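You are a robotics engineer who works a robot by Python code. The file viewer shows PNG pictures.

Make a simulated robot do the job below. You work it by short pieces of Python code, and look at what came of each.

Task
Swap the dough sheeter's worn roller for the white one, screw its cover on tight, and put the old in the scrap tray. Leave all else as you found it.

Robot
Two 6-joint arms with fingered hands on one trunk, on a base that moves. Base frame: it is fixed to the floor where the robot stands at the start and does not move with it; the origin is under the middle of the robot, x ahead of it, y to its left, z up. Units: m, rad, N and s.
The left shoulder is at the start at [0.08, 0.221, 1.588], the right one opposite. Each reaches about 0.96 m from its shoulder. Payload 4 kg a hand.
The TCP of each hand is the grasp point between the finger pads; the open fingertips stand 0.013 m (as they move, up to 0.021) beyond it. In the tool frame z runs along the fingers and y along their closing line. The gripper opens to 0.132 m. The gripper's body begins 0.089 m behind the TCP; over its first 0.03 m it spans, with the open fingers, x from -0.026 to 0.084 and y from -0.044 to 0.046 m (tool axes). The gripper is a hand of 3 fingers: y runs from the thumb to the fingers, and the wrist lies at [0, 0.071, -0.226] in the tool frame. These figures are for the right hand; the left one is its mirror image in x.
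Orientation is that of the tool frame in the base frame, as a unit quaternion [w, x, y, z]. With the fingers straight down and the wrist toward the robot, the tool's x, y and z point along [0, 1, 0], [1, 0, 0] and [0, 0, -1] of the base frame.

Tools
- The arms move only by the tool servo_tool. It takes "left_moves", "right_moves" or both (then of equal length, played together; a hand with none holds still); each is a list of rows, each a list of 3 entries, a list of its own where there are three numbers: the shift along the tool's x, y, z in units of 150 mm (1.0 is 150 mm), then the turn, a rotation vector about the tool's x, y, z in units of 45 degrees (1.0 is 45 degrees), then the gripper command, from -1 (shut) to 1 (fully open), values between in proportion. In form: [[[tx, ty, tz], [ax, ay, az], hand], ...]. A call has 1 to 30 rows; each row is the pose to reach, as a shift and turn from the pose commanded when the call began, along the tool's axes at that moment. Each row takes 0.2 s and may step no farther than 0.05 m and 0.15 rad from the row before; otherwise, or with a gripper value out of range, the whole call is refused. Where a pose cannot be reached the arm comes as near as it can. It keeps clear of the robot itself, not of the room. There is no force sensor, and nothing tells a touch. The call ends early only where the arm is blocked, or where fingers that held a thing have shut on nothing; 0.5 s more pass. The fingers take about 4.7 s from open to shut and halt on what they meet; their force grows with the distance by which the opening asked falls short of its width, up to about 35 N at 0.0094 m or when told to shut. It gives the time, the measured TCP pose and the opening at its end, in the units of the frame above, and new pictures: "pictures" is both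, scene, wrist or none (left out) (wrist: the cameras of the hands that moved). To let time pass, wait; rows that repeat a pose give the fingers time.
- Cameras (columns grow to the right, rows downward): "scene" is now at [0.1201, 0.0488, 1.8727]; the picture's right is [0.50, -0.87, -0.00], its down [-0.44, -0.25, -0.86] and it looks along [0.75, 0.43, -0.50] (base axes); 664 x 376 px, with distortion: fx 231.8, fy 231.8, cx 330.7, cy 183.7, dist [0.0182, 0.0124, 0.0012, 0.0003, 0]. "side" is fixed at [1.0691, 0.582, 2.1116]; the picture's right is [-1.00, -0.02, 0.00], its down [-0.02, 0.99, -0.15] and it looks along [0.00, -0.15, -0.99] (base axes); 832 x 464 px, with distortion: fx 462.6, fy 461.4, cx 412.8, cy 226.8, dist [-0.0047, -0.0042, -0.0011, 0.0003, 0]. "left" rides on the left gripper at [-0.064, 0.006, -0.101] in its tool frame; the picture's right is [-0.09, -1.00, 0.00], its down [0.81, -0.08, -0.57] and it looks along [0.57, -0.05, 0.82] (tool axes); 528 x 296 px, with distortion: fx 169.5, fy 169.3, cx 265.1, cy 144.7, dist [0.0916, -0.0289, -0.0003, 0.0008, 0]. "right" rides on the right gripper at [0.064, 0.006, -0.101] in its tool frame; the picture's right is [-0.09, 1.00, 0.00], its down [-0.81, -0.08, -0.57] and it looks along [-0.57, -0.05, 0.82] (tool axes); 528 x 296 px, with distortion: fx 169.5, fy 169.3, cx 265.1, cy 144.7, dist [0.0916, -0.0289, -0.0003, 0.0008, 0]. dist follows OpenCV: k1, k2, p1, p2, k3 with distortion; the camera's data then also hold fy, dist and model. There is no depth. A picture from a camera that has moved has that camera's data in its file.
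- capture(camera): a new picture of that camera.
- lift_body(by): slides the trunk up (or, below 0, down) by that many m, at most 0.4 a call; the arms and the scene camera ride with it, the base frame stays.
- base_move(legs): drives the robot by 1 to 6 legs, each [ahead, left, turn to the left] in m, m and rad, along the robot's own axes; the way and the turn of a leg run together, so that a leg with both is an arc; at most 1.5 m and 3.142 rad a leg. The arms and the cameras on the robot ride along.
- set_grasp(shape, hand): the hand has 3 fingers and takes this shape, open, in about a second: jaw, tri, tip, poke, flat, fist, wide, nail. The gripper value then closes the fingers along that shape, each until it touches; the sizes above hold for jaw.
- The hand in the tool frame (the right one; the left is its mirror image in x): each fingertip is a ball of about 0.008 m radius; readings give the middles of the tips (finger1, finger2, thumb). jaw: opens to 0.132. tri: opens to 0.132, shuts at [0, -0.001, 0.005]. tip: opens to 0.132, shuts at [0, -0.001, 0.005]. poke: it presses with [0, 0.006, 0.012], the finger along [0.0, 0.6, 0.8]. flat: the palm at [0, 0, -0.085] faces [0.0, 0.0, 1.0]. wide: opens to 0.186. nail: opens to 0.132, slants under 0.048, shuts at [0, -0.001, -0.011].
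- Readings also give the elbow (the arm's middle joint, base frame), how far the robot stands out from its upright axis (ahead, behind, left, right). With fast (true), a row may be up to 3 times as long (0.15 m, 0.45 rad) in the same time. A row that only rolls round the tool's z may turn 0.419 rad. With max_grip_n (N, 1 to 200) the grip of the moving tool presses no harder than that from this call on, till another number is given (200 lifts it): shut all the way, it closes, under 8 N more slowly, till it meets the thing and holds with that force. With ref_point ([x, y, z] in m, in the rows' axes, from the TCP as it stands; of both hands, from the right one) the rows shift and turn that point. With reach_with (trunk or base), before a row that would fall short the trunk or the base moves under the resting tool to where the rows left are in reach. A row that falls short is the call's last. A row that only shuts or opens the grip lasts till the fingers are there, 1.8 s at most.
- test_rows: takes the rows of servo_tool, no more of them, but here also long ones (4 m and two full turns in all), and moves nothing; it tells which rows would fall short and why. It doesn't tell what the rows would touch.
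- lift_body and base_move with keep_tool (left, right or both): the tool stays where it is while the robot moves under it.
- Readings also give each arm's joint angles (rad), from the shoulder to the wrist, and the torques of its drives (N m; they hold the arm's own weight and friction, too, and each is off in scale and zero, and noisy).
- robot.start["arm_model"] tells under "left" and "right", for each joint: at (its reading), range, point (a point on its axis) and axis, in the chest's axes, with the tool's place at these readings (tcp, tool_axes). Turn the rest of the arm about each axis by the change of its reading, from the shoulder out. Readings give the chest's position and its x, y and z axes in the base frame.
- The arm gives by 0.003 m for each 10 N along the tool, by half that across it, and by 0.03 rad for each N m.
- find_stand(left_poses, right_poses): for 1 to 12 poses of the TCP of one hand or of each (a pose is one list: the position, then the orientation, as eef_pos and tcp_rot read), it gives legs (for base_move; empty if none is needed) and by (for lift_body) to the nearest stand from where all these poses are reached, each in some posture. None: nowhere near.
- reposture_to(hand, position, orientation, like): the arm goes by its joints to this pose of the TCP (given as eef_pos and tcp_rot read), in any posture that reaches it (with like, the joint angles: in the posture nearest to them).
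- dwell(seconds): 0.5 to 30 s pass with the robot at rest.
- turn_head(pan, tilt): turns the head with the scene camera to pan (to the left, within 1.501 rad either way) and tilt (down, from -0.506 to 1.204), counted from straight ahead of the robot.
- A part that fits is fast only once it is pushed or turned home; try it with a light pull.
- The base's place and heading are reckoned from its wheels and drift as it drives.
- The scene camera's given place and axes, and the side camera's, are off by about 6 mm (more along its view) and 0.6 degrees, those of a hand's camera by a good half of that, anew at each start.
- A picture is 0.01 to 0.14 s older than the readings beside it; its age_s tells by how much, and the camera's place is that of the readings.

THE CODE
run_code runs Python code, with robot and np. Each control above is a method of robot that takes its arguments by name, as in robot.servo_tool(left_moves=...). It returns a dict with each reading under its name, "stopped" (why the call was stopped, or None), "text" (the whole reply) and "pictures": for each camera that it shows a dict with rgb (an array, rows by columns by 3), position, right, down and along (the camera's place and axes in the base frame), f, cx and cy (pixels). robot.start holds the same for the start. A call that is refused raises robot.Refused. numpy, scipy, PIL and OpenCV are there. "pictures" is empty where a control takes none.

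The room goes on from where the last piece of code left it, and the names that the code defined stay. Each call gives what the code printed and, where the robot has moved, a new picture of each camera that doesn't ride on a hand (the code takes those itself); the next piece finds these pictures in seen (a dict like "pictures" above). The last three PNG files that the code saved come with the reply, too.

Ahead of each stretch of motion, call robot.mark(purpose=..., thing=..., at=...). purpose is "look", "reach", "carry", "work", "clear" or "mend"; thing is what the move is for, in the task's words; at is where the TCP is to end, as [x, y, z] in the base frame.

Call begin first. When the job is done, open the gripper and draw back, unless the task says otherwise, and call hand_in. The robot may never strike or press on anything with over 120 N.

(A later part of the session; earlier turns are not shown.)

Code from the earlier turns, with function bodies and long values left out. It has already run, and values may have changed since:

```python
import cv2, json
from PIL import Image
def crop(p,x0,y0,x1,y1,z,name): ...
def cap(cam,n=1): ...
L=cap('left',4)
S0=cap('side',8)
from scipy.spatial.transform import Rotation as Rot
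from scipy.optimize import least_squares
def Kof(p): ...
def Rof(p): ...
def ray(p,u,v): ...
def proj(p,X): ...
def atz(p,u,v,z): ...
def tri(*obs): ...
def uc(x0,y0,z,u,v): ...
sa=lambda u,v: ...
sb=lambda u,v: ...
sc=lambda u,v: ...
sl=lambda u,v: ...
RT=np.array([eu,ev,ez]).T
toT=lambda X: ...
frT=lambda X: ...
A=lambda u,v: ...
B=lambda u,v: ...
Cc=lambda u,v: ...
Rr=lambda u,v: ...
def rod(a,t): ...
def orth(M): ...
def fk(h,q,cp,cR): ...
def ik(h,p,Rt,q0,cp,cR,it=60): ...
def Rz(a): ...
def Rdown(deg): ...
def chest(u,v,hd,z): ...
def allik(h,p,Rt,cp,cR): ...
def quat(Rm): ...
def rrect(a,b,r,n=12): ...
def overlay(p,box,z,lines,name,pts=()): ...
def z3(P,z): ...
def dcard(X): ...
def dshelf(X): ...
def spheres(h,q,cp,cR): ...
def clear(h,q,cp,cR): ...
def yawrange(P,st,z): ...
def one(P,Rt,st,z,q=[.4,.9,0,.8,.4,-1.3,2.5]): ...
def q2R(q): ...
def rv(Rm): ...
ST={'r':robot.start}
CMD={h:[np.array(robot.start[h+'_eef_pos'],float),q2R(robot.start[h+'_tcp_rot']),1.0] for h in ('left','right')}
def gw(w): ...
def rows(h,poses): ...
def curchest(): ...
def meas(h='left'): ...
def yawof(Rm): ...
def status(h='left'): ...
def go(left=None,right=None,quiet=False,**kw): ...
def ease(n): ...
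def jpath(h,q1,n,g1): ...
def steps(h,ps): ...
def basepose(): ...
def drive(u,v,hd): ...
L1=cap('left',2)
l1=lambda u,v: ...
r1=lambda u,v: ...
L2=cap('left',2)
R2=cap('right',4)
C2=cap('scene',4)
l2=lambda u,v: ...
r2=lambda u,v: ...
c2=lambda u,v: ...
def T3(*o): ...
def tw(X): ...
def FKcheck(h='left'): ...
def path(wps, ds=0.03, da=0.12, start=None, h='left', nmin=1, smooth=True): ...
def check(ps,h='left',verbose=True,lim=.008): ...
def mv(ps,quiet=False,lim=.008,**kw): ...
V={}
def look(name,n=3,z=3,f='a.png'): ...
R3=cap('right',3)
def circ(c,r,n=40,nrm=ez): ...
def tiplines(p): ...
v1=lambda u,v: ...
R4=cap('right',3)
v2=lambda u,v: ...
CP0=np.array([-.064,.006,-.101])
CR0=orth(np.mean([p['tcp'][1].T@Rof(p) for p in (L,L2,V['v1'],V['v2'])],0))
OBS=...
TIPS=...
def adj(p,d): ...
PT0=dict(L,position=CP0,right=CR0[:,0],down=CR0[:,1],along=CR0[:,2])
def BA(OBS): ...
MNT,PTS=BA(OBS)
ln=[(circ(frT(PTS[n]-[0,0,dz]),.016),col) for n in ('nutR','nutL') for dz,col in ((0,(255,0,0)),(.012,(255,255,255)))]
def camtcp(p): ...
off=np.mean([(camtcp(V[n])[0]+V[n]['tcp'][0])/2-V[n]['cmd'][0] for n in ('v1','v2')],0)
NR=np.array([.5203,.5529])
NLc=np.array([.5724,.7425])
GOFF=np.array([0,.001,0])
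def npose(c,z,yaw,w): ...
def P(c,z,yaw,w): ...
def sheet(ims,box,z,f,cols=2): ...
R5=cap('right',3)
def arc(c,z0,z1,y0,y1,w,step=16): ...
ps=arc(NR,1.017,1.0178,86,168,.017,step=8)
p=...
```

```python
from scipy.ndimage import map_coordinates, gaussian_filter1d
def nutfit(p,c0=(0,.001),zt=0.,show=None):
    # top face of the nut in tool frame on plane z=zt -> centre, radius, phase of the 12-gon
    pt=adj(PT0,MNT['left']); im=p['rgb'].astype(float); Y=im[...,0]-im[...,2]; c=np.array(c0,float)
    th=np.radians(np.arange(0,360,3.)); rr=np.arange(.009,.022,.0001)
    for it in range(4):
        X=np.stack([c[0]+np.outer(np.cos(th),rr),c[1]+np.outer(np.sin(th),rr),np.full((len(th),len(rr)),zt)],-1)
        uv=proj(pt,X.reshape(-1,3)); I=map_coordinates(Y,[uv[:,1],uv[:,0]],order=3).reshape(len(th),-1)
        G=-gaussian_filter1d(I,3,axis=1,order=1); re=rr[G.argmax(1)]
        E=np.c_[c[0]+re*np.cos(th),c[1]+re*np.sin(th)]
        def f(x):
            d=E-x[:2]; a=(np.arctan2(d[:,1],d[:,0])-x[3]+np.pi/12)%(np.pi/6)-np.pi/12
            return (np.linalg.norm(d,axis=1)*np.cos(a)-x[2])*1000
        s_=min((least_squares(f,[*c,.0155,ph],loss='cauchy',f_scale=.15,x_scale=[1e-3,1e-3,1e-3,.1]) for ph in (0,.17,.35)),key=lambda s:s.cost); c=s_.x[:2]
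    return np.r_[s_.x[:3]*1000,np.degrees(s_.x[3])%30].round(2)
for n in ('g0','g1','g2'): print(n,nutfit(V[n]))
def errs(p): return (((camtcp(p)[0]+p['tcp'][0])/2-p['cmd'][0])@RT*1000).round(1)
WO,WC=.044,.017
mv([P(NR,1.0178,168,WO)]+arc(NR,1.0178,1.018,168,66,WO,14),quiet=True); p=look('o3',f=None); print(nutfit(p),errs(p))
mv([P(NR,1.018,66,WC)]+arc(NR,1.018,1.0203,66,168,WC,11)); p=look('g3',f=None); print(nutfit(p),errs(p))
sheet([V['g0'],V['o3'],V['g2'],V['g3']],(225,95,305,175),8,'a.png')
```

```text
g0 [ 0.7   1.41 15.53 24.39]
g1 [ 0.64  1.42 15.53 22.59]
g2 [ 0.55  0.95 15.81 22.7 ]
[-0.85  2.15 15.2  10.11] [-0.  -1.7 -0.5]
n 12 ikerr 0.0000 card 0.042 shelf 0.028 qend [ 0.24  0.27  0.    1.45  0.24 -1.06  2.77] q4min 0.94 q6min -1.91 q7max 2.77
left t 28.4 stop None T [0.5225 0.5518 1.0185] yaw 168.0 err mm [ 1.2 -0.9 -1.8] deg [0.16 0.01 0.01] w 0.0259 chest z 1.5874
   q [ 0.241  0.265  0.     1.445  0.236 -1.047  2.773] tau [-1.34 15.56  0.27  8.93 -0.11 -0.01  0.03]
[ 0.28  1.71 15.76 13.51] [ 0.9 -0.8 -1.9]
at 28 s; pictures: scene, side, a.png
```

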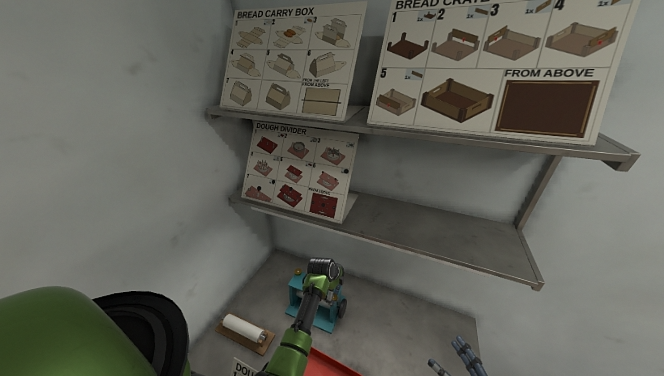

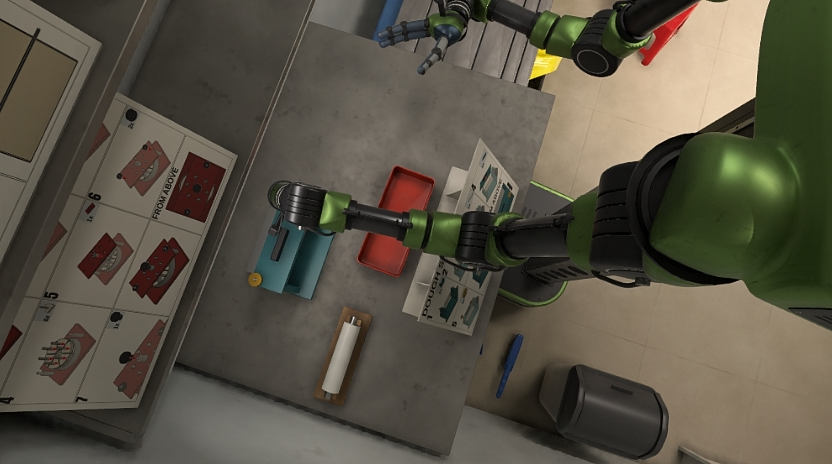

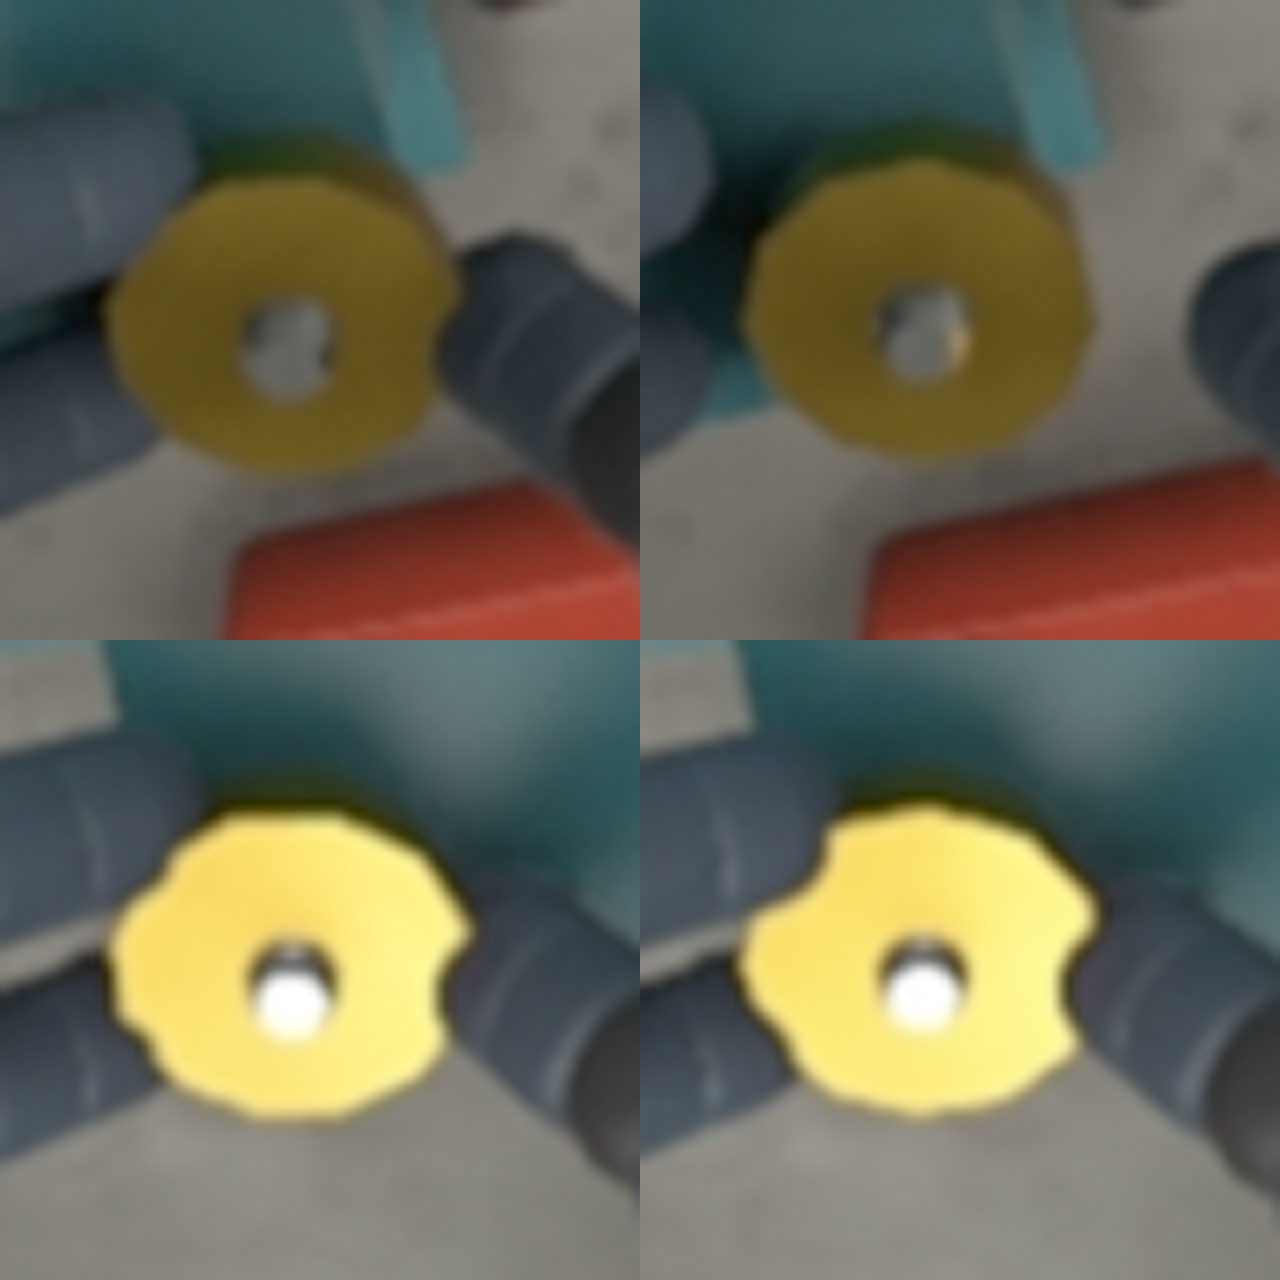

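```python
def studfit(p,nf=None):
    # bright stud tip -> its height above the nut's top face (mm), sideways offset
    nf=nutfit(p) if nf is None else nf; pt=adj(PT0,MNT['left']); c=proj(pt,[nf[0]/1000,nf[1]/1000,0])[0]
    im=p['rgb'].astype(float); yy,xx=np.mgrid[:296,:528]; m=np.hypot(xx-c[0],yy-c[1]-2)<9
    Bc=im[...,2]; w=np.clip((Bc-150)/80,0,1)*m
    if w.sum()<5: return None
    u,v=(w*xx).sum()/w.sum(),(w*yy).sum()/w.sum(); o,d=ray(pt,u,v); X=o+d*(nf[0]/1000-o[0])/d[0]
    return np.round([-X[2]*1000,X[1]*1000-nf[1],w.sum()],2)
for n in ('g2','g3'): print(n,studfit(V[n]))
TURN={'R':204,'L':0}
def stroke(c,z0,z1,ya,yb,name,**kw):
    pc=toT(CMD['left'][0]); yc=yawof(CMD['left'][1])
    ps=[(CMD['left'][0],CMD['left'][1],gw(WO))]+arc(c,pc[2],z0,yc,ya,WO,14)+[P(c,z0,ya,WC)]+arc(c,z0,z1,ya,yb,WC,12)
    r=mv(ps,quiet=True,**kw); p=look(name,f=None); nf=nutfit(p)
    print(name,'t',r['clock'],'w',r['left_grip_width'],'nut',nf,'stud',studfit(p,nf),'err',errs(p),'tau',r['left_joint torques'])
    return p
stroke(NR,1.017,1.018,66,168,'g4',max_grip_n=20); TURN['R']+=102
sheet([V['g2'],V['g3'],V['g4']],(225,95,305,175),7,'a.png',3)
```

```text
g2 [ 4.91  0.04 47.21]
g3 [ 4.22  0.09 47.72]
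g4 t 35.1 w 0.0261 nut [ 0.96  1.47 15.81  3.95] stud [ 4.14  0.09 49.03] err [ 1.  -0.3  0. ] tau [-0.94, 13.68, 0.11, 7.07, -0.14, -0.14, 0.01]
at 35 s; pictures: scene, side, a.png
```

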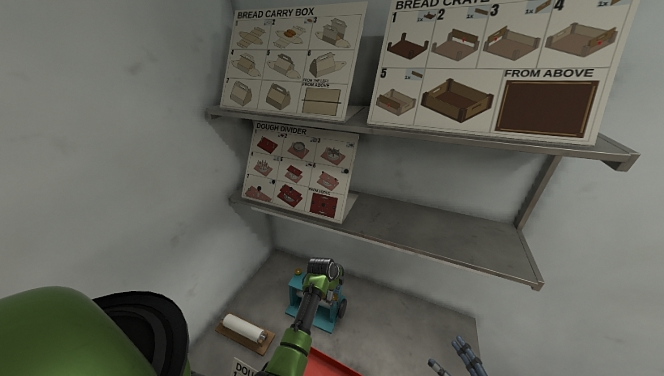

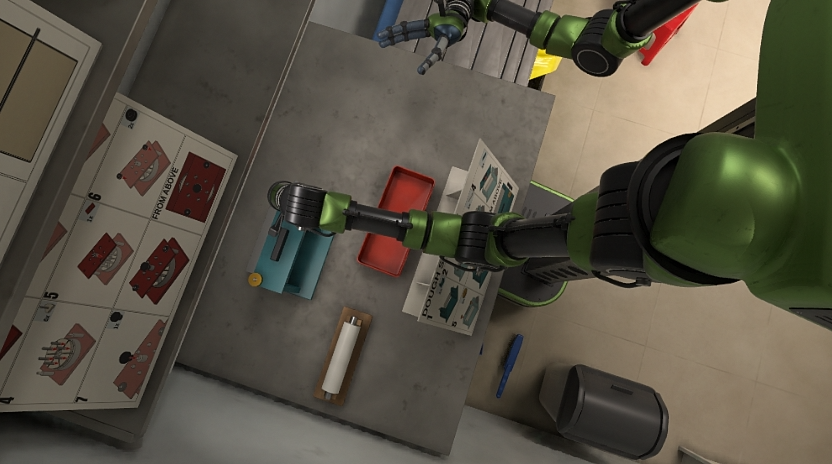

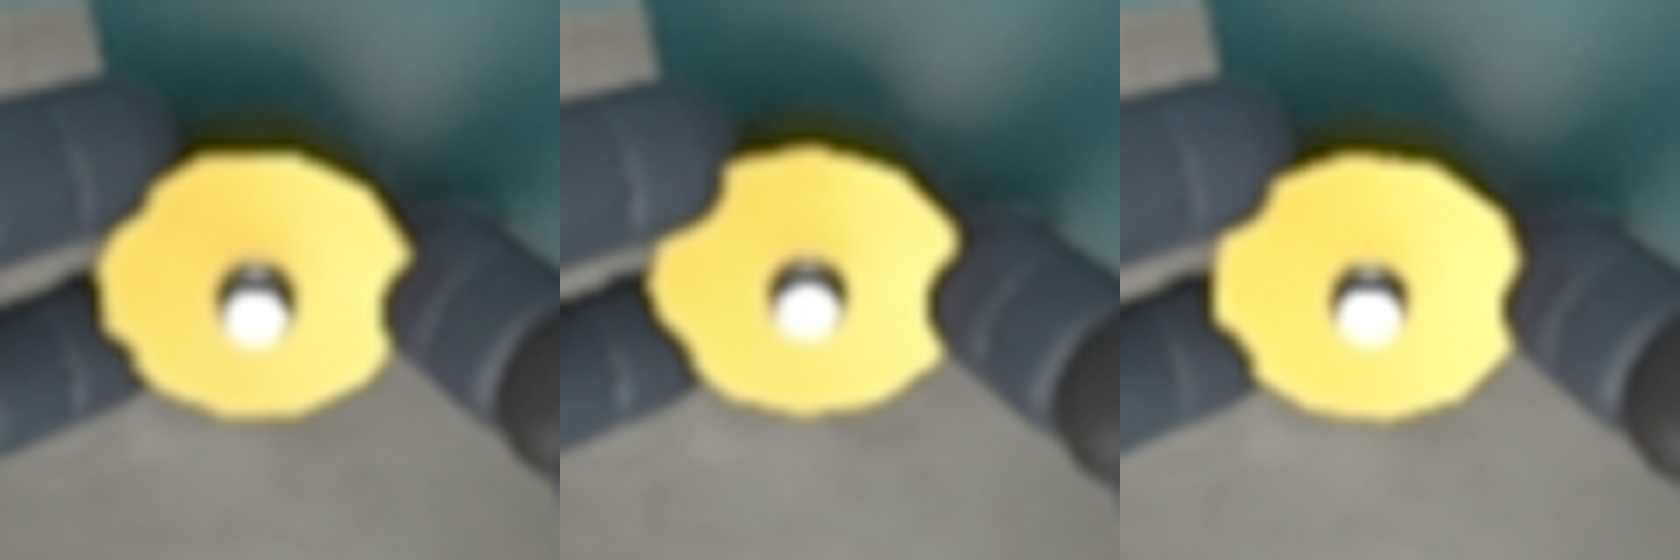

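```python
def unscrew(key,c,zb,ya,yb,nmax,s0=5.3,pitch=1.35):
    for k in range(nmax):
        z0=zb+TURN[key]/360*pitch/1000; TURN[key]+=yb-ya; z1=zb+TURN[key]/360*pitch/1000+.0016
        p=stroke(c,z0,z1,ya,yb,'%s%d'%(key,TURN[key])); sf=studfit(p); exp=s0-TURN[key]/360*pitch
        print('   turned',TURN[key],'expected',round(exp,2))
        if sf is None or sf[0]<exp-.85: print('free?'); break
    return p
p=unscrew('R',NR,1.0163,66,168,3)
sheet([V[k] for k in V if k.startswith('R')],(225,95,305,175),7,'a.png',3)
```

```text
R408 t 42.0 w 0.0223 nut [ 0.55  0.78 15.86 20.18] stud [ 3.7   0.05 45.26] err [-0.2 -1.1 -1.8] tau [-0.03, 19.56, 0.18, 10.0, -0.4, 0.75, -0.23]
   turned 408 expected 3.77
R510 t 48.6 w 0.0258 nut [-0.04  0.71 15.63 10.14] stud [ 3.4   0.09 47.81] err [-0.5 -0.3 -0.6] tau [-0.37, 15.46, 0.02, 8.19, -0.36, 0.57, -0.17]
   turned 510 expected 3.39
R612 t 55.3 w 0.0258 nut [-0.53  1.68 15.74 28.85] stud [ 2.99  0.14 44.51] err [ 0.3 -1.  -1.4] tau [-0.48, 17.62, 0.37, 9.6, -0.35, 0.48, -0.15]
   turned 612 expected 3.0
at 55 s; pictures: scene, side, a.png
```

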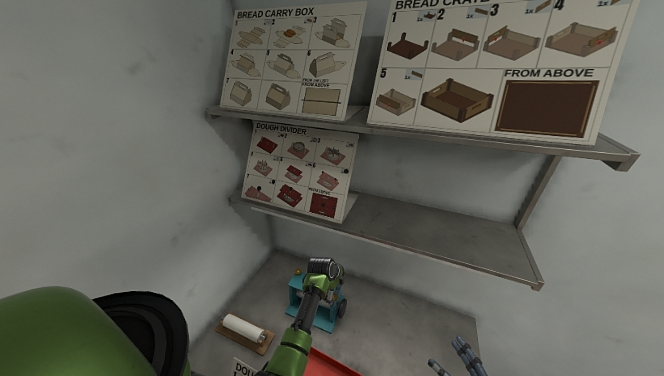

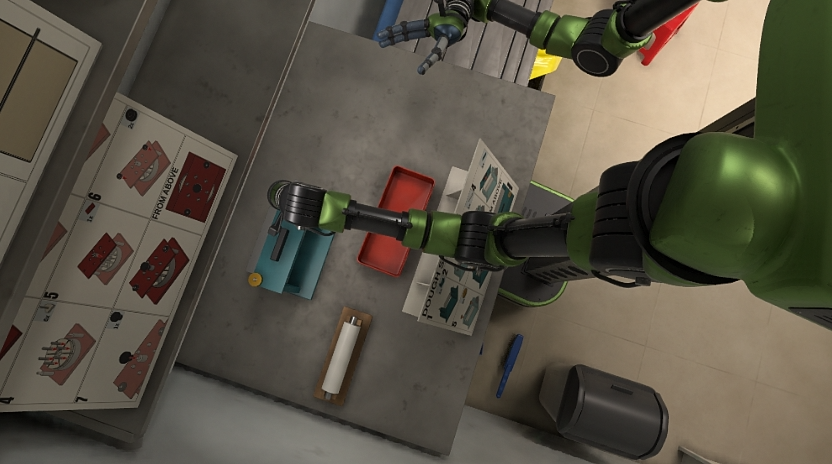

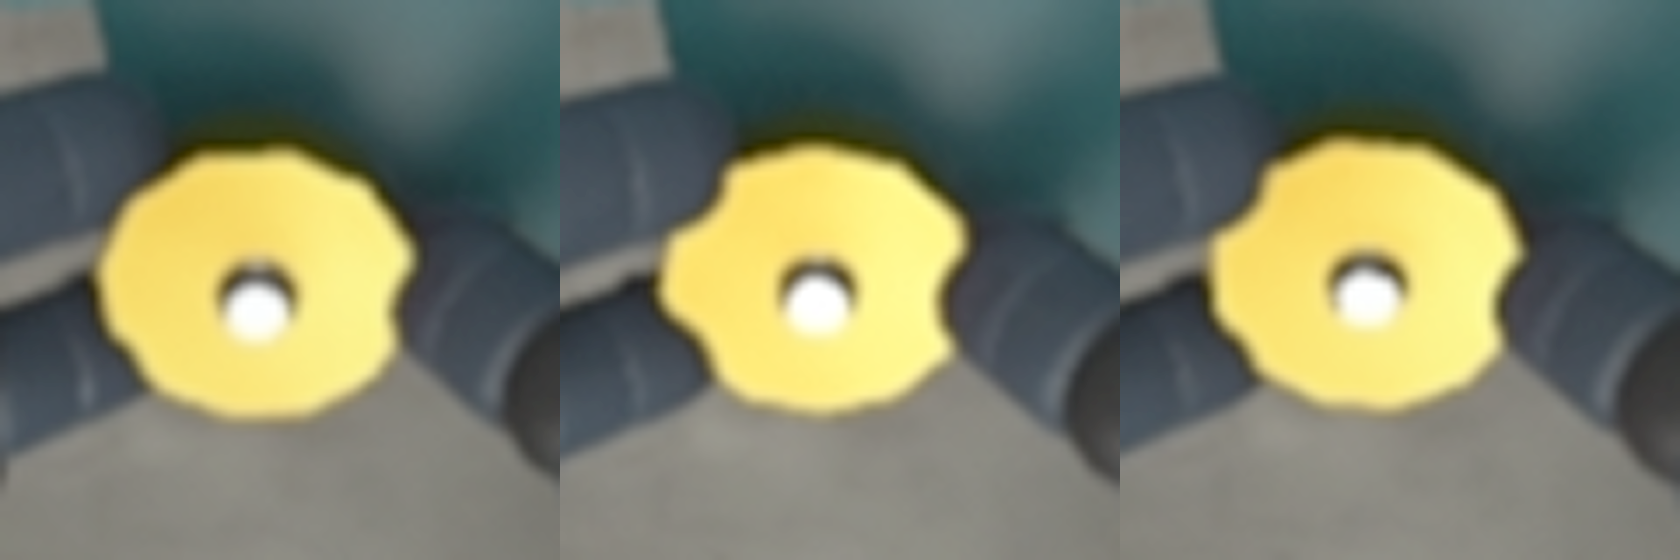

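```python
p=unscrew('R',NR,1.0158,66,168,5)
sheet([V[k] for k in V if k.startswith('R')][-6:],(225,95,305,175),7,'a.png',3)
```

```text
R714 t 61.9 w 0.0268 nut [ 1.    1.43 15.81 21.71] stud [ 2.79  0.05 46.35] err [ 0.7 -0.6 -1.7] tau [-2.0, 15.66, -0.09, 8.29, 0.12, 0.1, 0.15]
   turned 714 expected 2.62
R816 t 68.4 w 0.0254 nut [ 0.24  1.29 15.87  9.87] stud [ 2.32  0.12 44.92] err [ 0.5 -0.8 -2.2] tau [-1.07, 17.81, 0.44, 9.3, 0.03, 0.98, -0.02]
   turned 816 expected 2.24
R918 t 75.0 w 0.0247 nut [ 0.78  0.91 15.78 25.65] stud [ 2.01 -0.01 44.06] err [ 0.6  0.8 -1.6] tau [-1.77, 16.31, 0.04, 9.1, 0.23, 0.49, 0.11]
   turned 918 expected 1.86
R1020 t 81.5 w 0.0244 nut [ 1.03  0.62 15.94 16.  ] stud [ 1.53 -0.01 45.03] err [-0.3 -1.1 -2.2] tau [-1.5, 15.38, 0.33, 8.39, 0.12, 0.18, 0.11]
   turned 1020 expected 1.47
R1122 t 88.2 w 0.0251 nut [ 1.31  1.86 15.7   6.79] stud [-1.77 -0.32 43.3 ] err [0.4 0.1 1. ] tau [-1.56, 15.71, 0.04, 7.6, 0.05, 0.26, 0.05]
   turned 1122 expected 1.09
free?
at 88 s; pictures: scene, side, a.png
```

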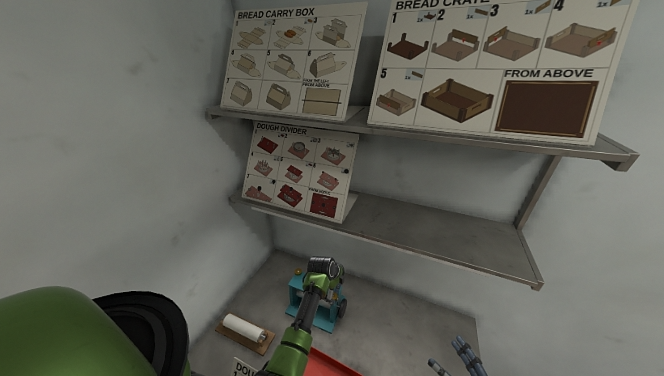

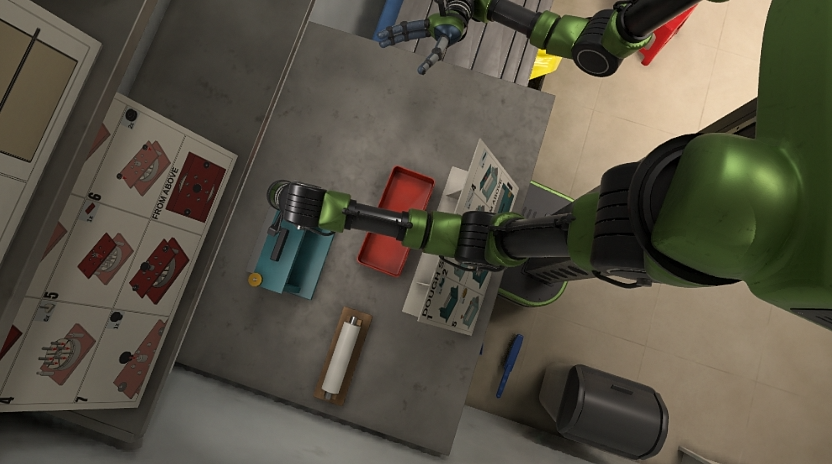

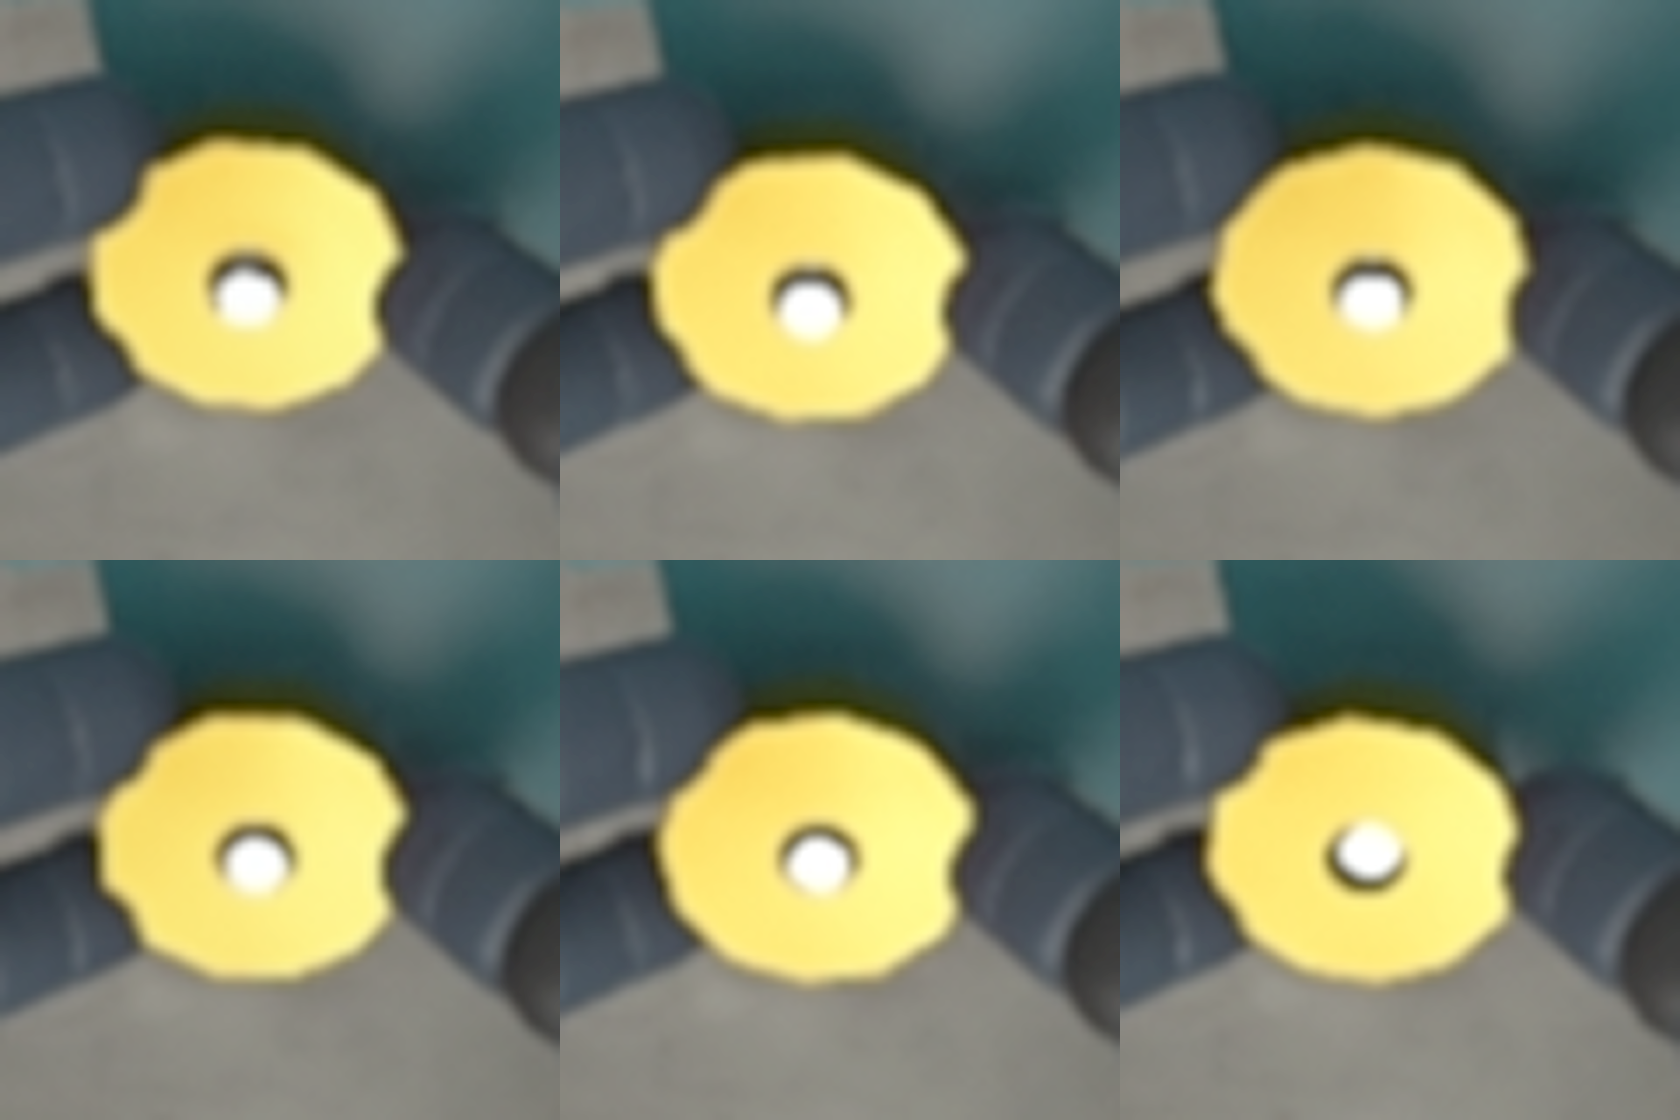

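```python
robot.mark(purpose='carry',thing="cover's right nut",at=frT([.46,.43,.876]).tolist())
mv(path([npose(NR,1.043,168,WC)],ds=.007)); p=look('up1',z=2,f='c.png'); print(nutfit(p),errs(p))
R6=cap('right',4)
sheet([V['R1122'],p],(215,75,315,175),8,'a.png'); sheet([R6],(235,105,305,165),14,'b.png',1)
def feas(Pt,Rm,zc=None,q0=[.3,.5,0,1,.4,-1.1,2.3]):
    cp,cR=curchest(); q=np.array(ST['r']['left_joint angles'],float); cp=cp+meas()[0]-fk('left',q,cp,cR)[0]
    if zc: cp[2]+=zc-ST['r']['chest position'][2]
    q,e,_=ik('left',frT(Pt),Rm,q0,cp,cR); c=clear('left',q,cp,cR)
    return 'X' if e>5e-4 else 'q4 %.2f q6 %.2f q7 %.2f card %.3f shelf %.3f'%(q[3],q[5],q[6],*c)
for Pt in ([.44,.45,.876],[.47,.45,.876],[.5,.45,.876],[.46,.36,.876],[.42,.68,.876],[.44,.82,.876]):
    for y in (130,150): print(Pt,y,feas(Pt,Rdown(y)),'| 1.53:',feas(Pt,Rdown(y),1.53))
```

```text
n 5 ikerr 0.0000 card 0.044 shelf 0.049 qend [ 0.24  0.28  0.    1.5   0.23 -1.12  2.79] q4min 1.45 q6min -1.12 q7max 2.79
left t 89.8 stop None T [0.5215 0.552  1.0442] yaw 168.1 err mm [ 0.2 -0.7  1.2] deg [0.07 0.25 0.1 ] w 0.0258 chest z 1.5881
   q [ 0.241  0.274  0.     1.508  0.227 -1.121  2.793] tau [-1.12 16.04 -0.04  7.5   0.02  0.33  0.02]
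[ 1.65  1.95 15.74  6.68] [-0.8 -0.1  1. ]
[0.44, 0.45, 0.876] 130 q4 1.17 q6 -0.93 q7 2.00 card -0.017 shelf 0.211 | 1.53: q4 1.40 q6 -1.09 q7 2.13 card -0.041 shelf 0.211
[0.44, 0.45, 0.876] 150 q4 1.22 q6 -0.74 q7 2.45 card -0.024 shelf 0.220 | 1.53: q4 1.45 q6 -0.91 q7 2.55 card -0.041 shelf 0.220
[0.47, 0.45, 0.876] 130 q4 1.04 q6 -0.91 q7 1.97 card -0.006 shelf 0.196 | 1.53: q4 1.29 q6 -1.07 q7 2.11 card -0.043 shelf 0.196
[0.47, 0.45, 0.876] 150 q4 1.10 q6 -0.72 q7 2.43 card -0.015 shelf 0.204 | 1.53: q4 1.34 q6 -0.89 q7 2.54 card -0.043 shelf 0.204
[0.5, 0.45, 0.876] 130 q4 0.88 q6 -0.87 q7 1.93 card 0.024 shelf 0.184 | 1.53: q4 1.16 q6 -1.04 q7 2.09 card -0.029 shelf 0.184
[0.5, 0.45, 0.876] 150 q4 0.96 q6 -0.68 q7 2.40 card 0.008 shelf 0.190 | 1.53: q4 1.23 q6 -0.87 q7 2.52 card -0.037 shelf 0.190
[0.46, 0.36, 0.876] 130 q4 1.03 q6 -0.79 q7 2.18 card -0.007 shelf 0.201 | 1.53: q4 1.28 q6 -0.96 q7 2.31 card -0.040 shelf 0.201
[0.46, 0.36, 0.876] 150 q4 1.08 q6 -0.64 q7 2.73 card -0.014 shelf 0.209 | 1.53: q4 1.33 q6 -0.83 q7 2.80 card -0.045 shelf 0.209
[0.42, 0.68, 0.876] 130 q4 1.00 q6 -1.23 q7 1.53 card -0.009 shelf 0.222 | 1.53: q4 1.26 q6 -1.38 q7 1.66 card -0.044 shelf 0.222
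[0.42, 0.68, 0.876] 150 q4 1.11 q6 -1.02 q7 1.84 card -0.018 shelf 0.232 | 1.53: q4 1.35 q6 -1.17 q7 1.98 card -0.040 shelf 0.232
[0.44, 0.82, 0.876] 130 X | 1.53: q4 0.71 q6 -1.36 q7 1.38 card 0.011 shelf 0.211
[0.44, 0.82, 0.876] 150 q4 0.41 q6 -0.96 q7 1.45 card 0.053 shelf 0.220 | 1.53: q4 0.89 q6 -1.19 q7 1.70 card -0.015 shelf 0.220
at 90 s; pictures: scene, side, c.png, a.png, b.png
```

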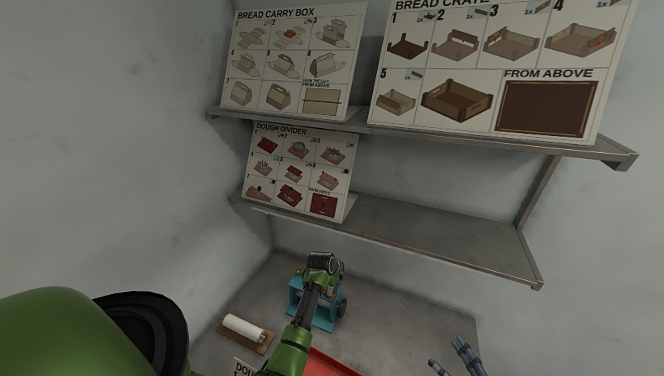

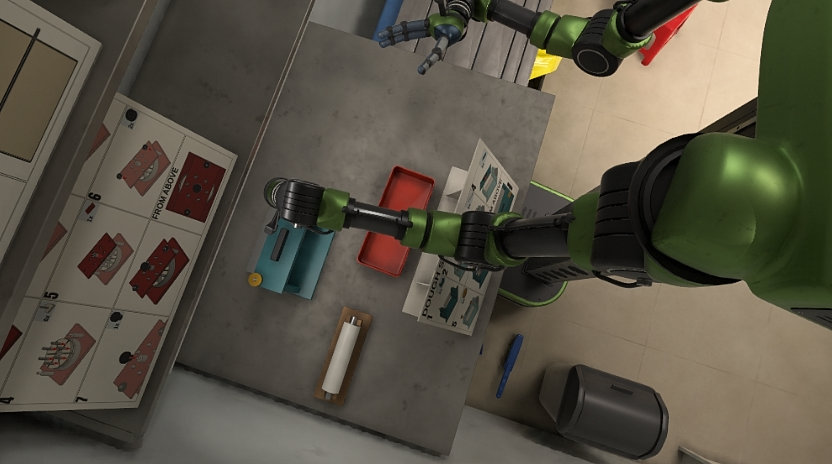

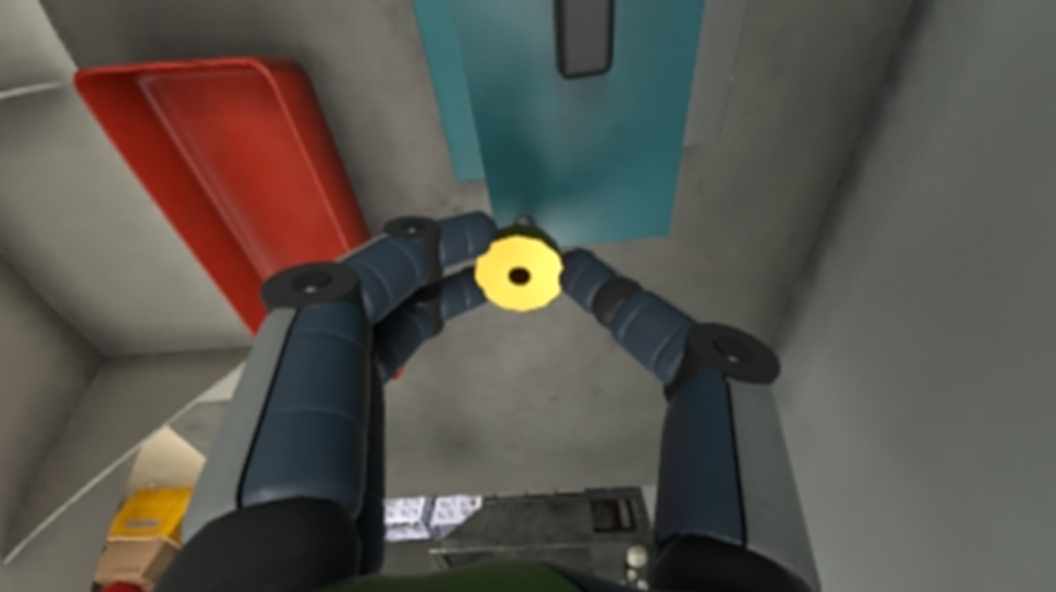

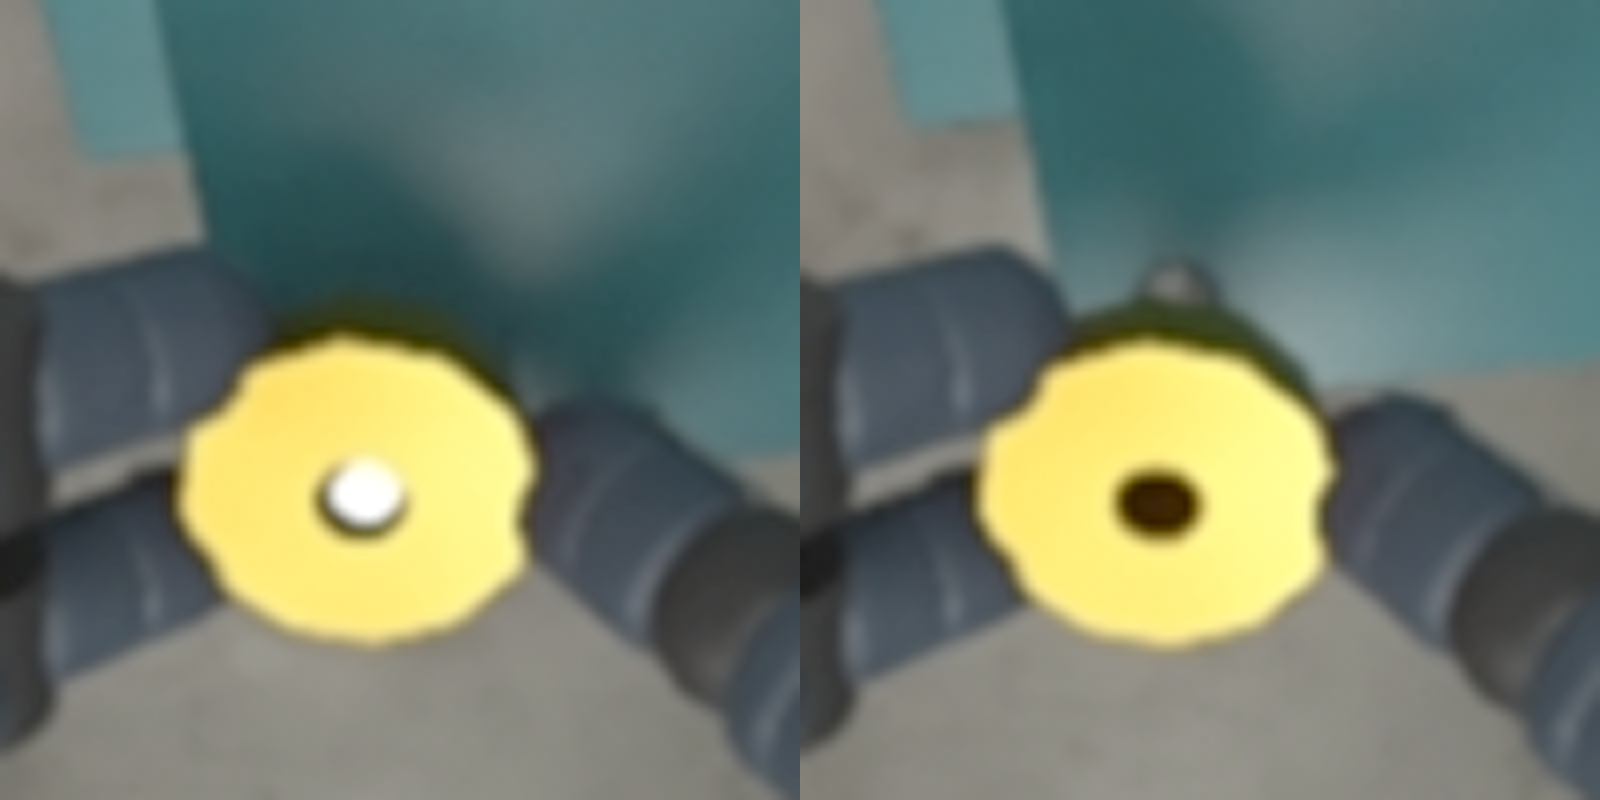

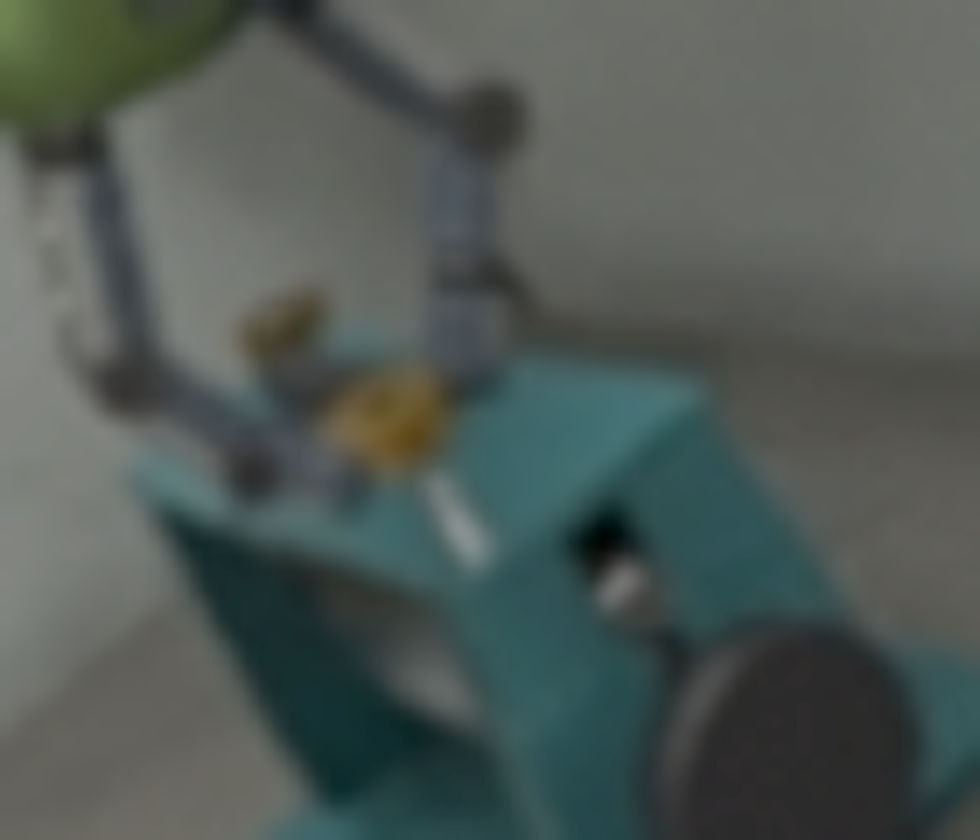

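```python
from scipy.ndimage import gaussian_filter
def camof(p):
    # best estimate of the true camera pose of a left-hand picture
    a,Ra=camtcp(p); b,Rb=p['tcp']; x=(a+b)/2; Rx=orth(Ra+Rb); pt=adj(PT0,MNT['left']); q=dict(p)
    q['position']=x+Rx@pt['position']; q['right'],q['down'],q['along']=(Rx@Rof(pt)).T; return q
def ortho(p,us,vs,z,gray=True):
    U,Vv=np.meshgrid(us,vs,indexing='ij'); uv=proj(p,frT(np.c_[U.ravel(),Vv.ravel(),np.full(U.size,z)]))
    im=p['rgb'].astype(np.float32)
    return cv2.remap(im,uv[:,0].reshape(U.shape).astype(np.float32),uv[:,1].reshape(U.shape).astype(np.float32),cv2.INTER_CUBIC)
def sweep(pa,pb,us,vs,zs):
    out=[]
    for z in zs:
        ims=[ortho(camof(p),us,vs,z) for p in (pa,pb)]
        m=np.all([(i[...,0]>60)&(i[...,0]-i[...,2]>1)&(i[...,0]-i[...,2]<25) for i in ims],0); m=cv2.erode(m.astype(np.uint8),np.ones((15,15)))>0
        g=[gaussian_filter(i.mean(2),1)-gaussian_filter(i.mean(2),4) for i in ims]
        out.append(np.corrcoef(g[0][m],g[1][m])[0,1] if m.sum()>200 else 0)
    k=int(np.argmax(out)); return round(float(zs[k]),4),round(float(out[k]),2),int(m.sum())
us=np.arange(.37,.62,.0015); vs=np.arange(.3,.53,.0015); zs=np.arange(.845,.88,.001)
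for a,b in [('v1','g1'),('v2','g2'),('v2','up1'),('L2','v2'),('L2','g0'),('o3','g3'),('L2','o3'),('v1','o3'),('v1','v2'),('g1','R612')]: print(a,b,sweep(V[a],V[b],us,vs,zs))
print('nutR',[ (y,feas([.485,.435,.876],Rdown(y))) for y in (100,110,120)])
print('nutL',[ (y,feas([.575,.42,.876],Rdown(y),1.535)) for y in (120,130,140)])
print('nutL turn',[ (y,feas([*NLc,1.02],Rdown(y),1.535)) for y in (90,95,100,105,190,194)])
print('cover',feas([.546,.647,1.02],Rdown(180),1.535),[ (y,feas([.465,.885,.885],Rdown(y),1.535)) for y in (180,190)])
print('old',[ (y,feas([.52,.27,.885],Rdown(y))) for y in (130,140,145)])
```

```text
v1 g1 (0.857, 0.92, 13941)
v2 g2 (0.859, 0.78, 6679)
v2 up1 (0.856, 0.83, 5720)
L2 v2 (0.859, 0.86, 9467)
L2 g0 (0.859, 0.82, 9605)
o3 g3 (0.86, 0.82, 6859)
L2 o3 (0.857, 0.85, 9285)
v1 o3 (0.859, 0.94, 9746)
v1 v2 (0.859, 0.94, 9889)
g1 R612 (0.857, 0.84, 9306)
nutR [(100, 'q4 0.76 q6 -1.17 q7 1.46 card 0.046 shelf 0.179'), (110, 'q4 0.84 q6 -1.07 q7 1.62 card 0.031 shelf 0.182'), (120, 'q4 0.91 q6 -0.97 q7 1.79 card 0.019 shelf 0.186')]
nutL [(120, 'q4 0.54 q6 -0.92 q7 1.77 card 0.087 shelf 0.168'), (130, 'q4 0.65 q6 -0.85 q7 1.99 card 0.066 shelf 0.170'), (140, 'q4 0.73 q6 -0.77 q7 2.22 card 0.052 shelf 0.171')]
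nutL turn [(90, 'X'), (95, 'X'), (100, 'q4 0.41 q6 -1.61 q7 1.22 card 0.184 shelf 0.026'), (105, 'q4 0.53 q6 -1.60 q7 1.32 card 0.164 shelf 0.026'), (190, 'q4 1.18 q6 -1.04 q7 2.89 card 0.052 shelf 0.033'), (194, 'q4 1.18 q6 -1.03 q7 2.98 card 0.051 shelf 0.032')]
cover q4 1.43 q6 -1.14 q7 2.86 card 0.019 shelf 0.047 [(180, 'q4 0.68 q6 -0.82 q7 2.09 card 0.023 shelf 0.204'), (190, 'q4 0.74 q6 -0.75 q7 2.33 card 0.014 shelf 0.203')]
old [(130, 'q4 0.48 q6 -0.56 q7 2.17 card 0.087 shelf 0.170'), (140, 'q4 0.55 q6 -0.49 q7 2.51 card 0.075 shelf 0.172'), (145, 'q4 0.57 q6 -0.47 q7 2.69 card 0.071 shelf 0.174')]
at 90 s; pictures: none, as the robot has not moved
```

```python
ZT=.858
def smoothwp(wps,it=2):
    # round the corners between waypoints (keeps both ends)
    W=[(toT(CMD['left'][0]),CMD['left'][1],CMD['left'][2])]+[(np.array(p,float),Rm,g) for p,Rm,g in wps]
    mix=lambda a,b,f:(a[0]+f*(b[0]-a[0]),Rot.from_rotvec(f*rv(b[1]@a[1].T)).as_matrix()@a[1],b[2])
    for k in range(it):
        N=[W[0]]
        for i,(a,b) in enumerate(zip(W,W[1:])):
            if i>0: N.append(mix(a,b,.25))
            if i<len(W)-2: N.append(mix(a,b,.75))
        W=N+[W[-1]]
    return W[1:]
PR=np.array([.48,.43])
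robot.mark(purpose='carry',thing="cover's right nut",at=frT([*PR,.872]).tolist())
mv(path(smoothwp([npose([.49,.44],1.043,135,WC),npose(PR,.94,105,WC),npose(PR,.888,102,WC)]),ds=.025))
p=look('dn1',z=2,f='a.png'); print(nutfit(p),errs(p))
us=np.arange(.40,.58,.001); vs=np.arange(.3,.53,.001)
for a in ('v1','v2','g1','g2','up1','L2'): print(a,sweep(V[a],p,us,vs,zs))
R7=cap('right',3); crop(R7,0,0,528,296,3,'b.png')
```

```text
n 13 ikerr 0.0000 card 0.029 shelf 0.050 qend [ 0.1   0.38  0.    0.88  0.74 -1.19  1.55] q4min 0.88 q6min -1.28 q7max 2.75
left t 93.1 stop None T [0.4817 0.4267 0.8888] yaw 102.4 err mm [ 1.5 -2.3  0.8] deg [-0.17  0.19  0.38] w 0.0252 chest z 1.5881
   q [ 0.096  0.384  0.     0.885  0.74  -1.182  1.559] tau [-1.28 16.76  0.22  5.81  0.42  0.   -0.09]
[ 1.5   1.47 15.56  7.17] [ 0.9 -2.5  0.4]
v1 (0.858, 0.77, 15020)
v2 (0.858, 0.79, 12774)
g1 (0.857, 0.78, 16297)
g2 (0.858, 0.73, 11785)
up1 (0.857, 0.65, 10429)
L2 (0.857, 0.64, 14357)
at 93 s; pictures: scene, side, a.png, b.png
```

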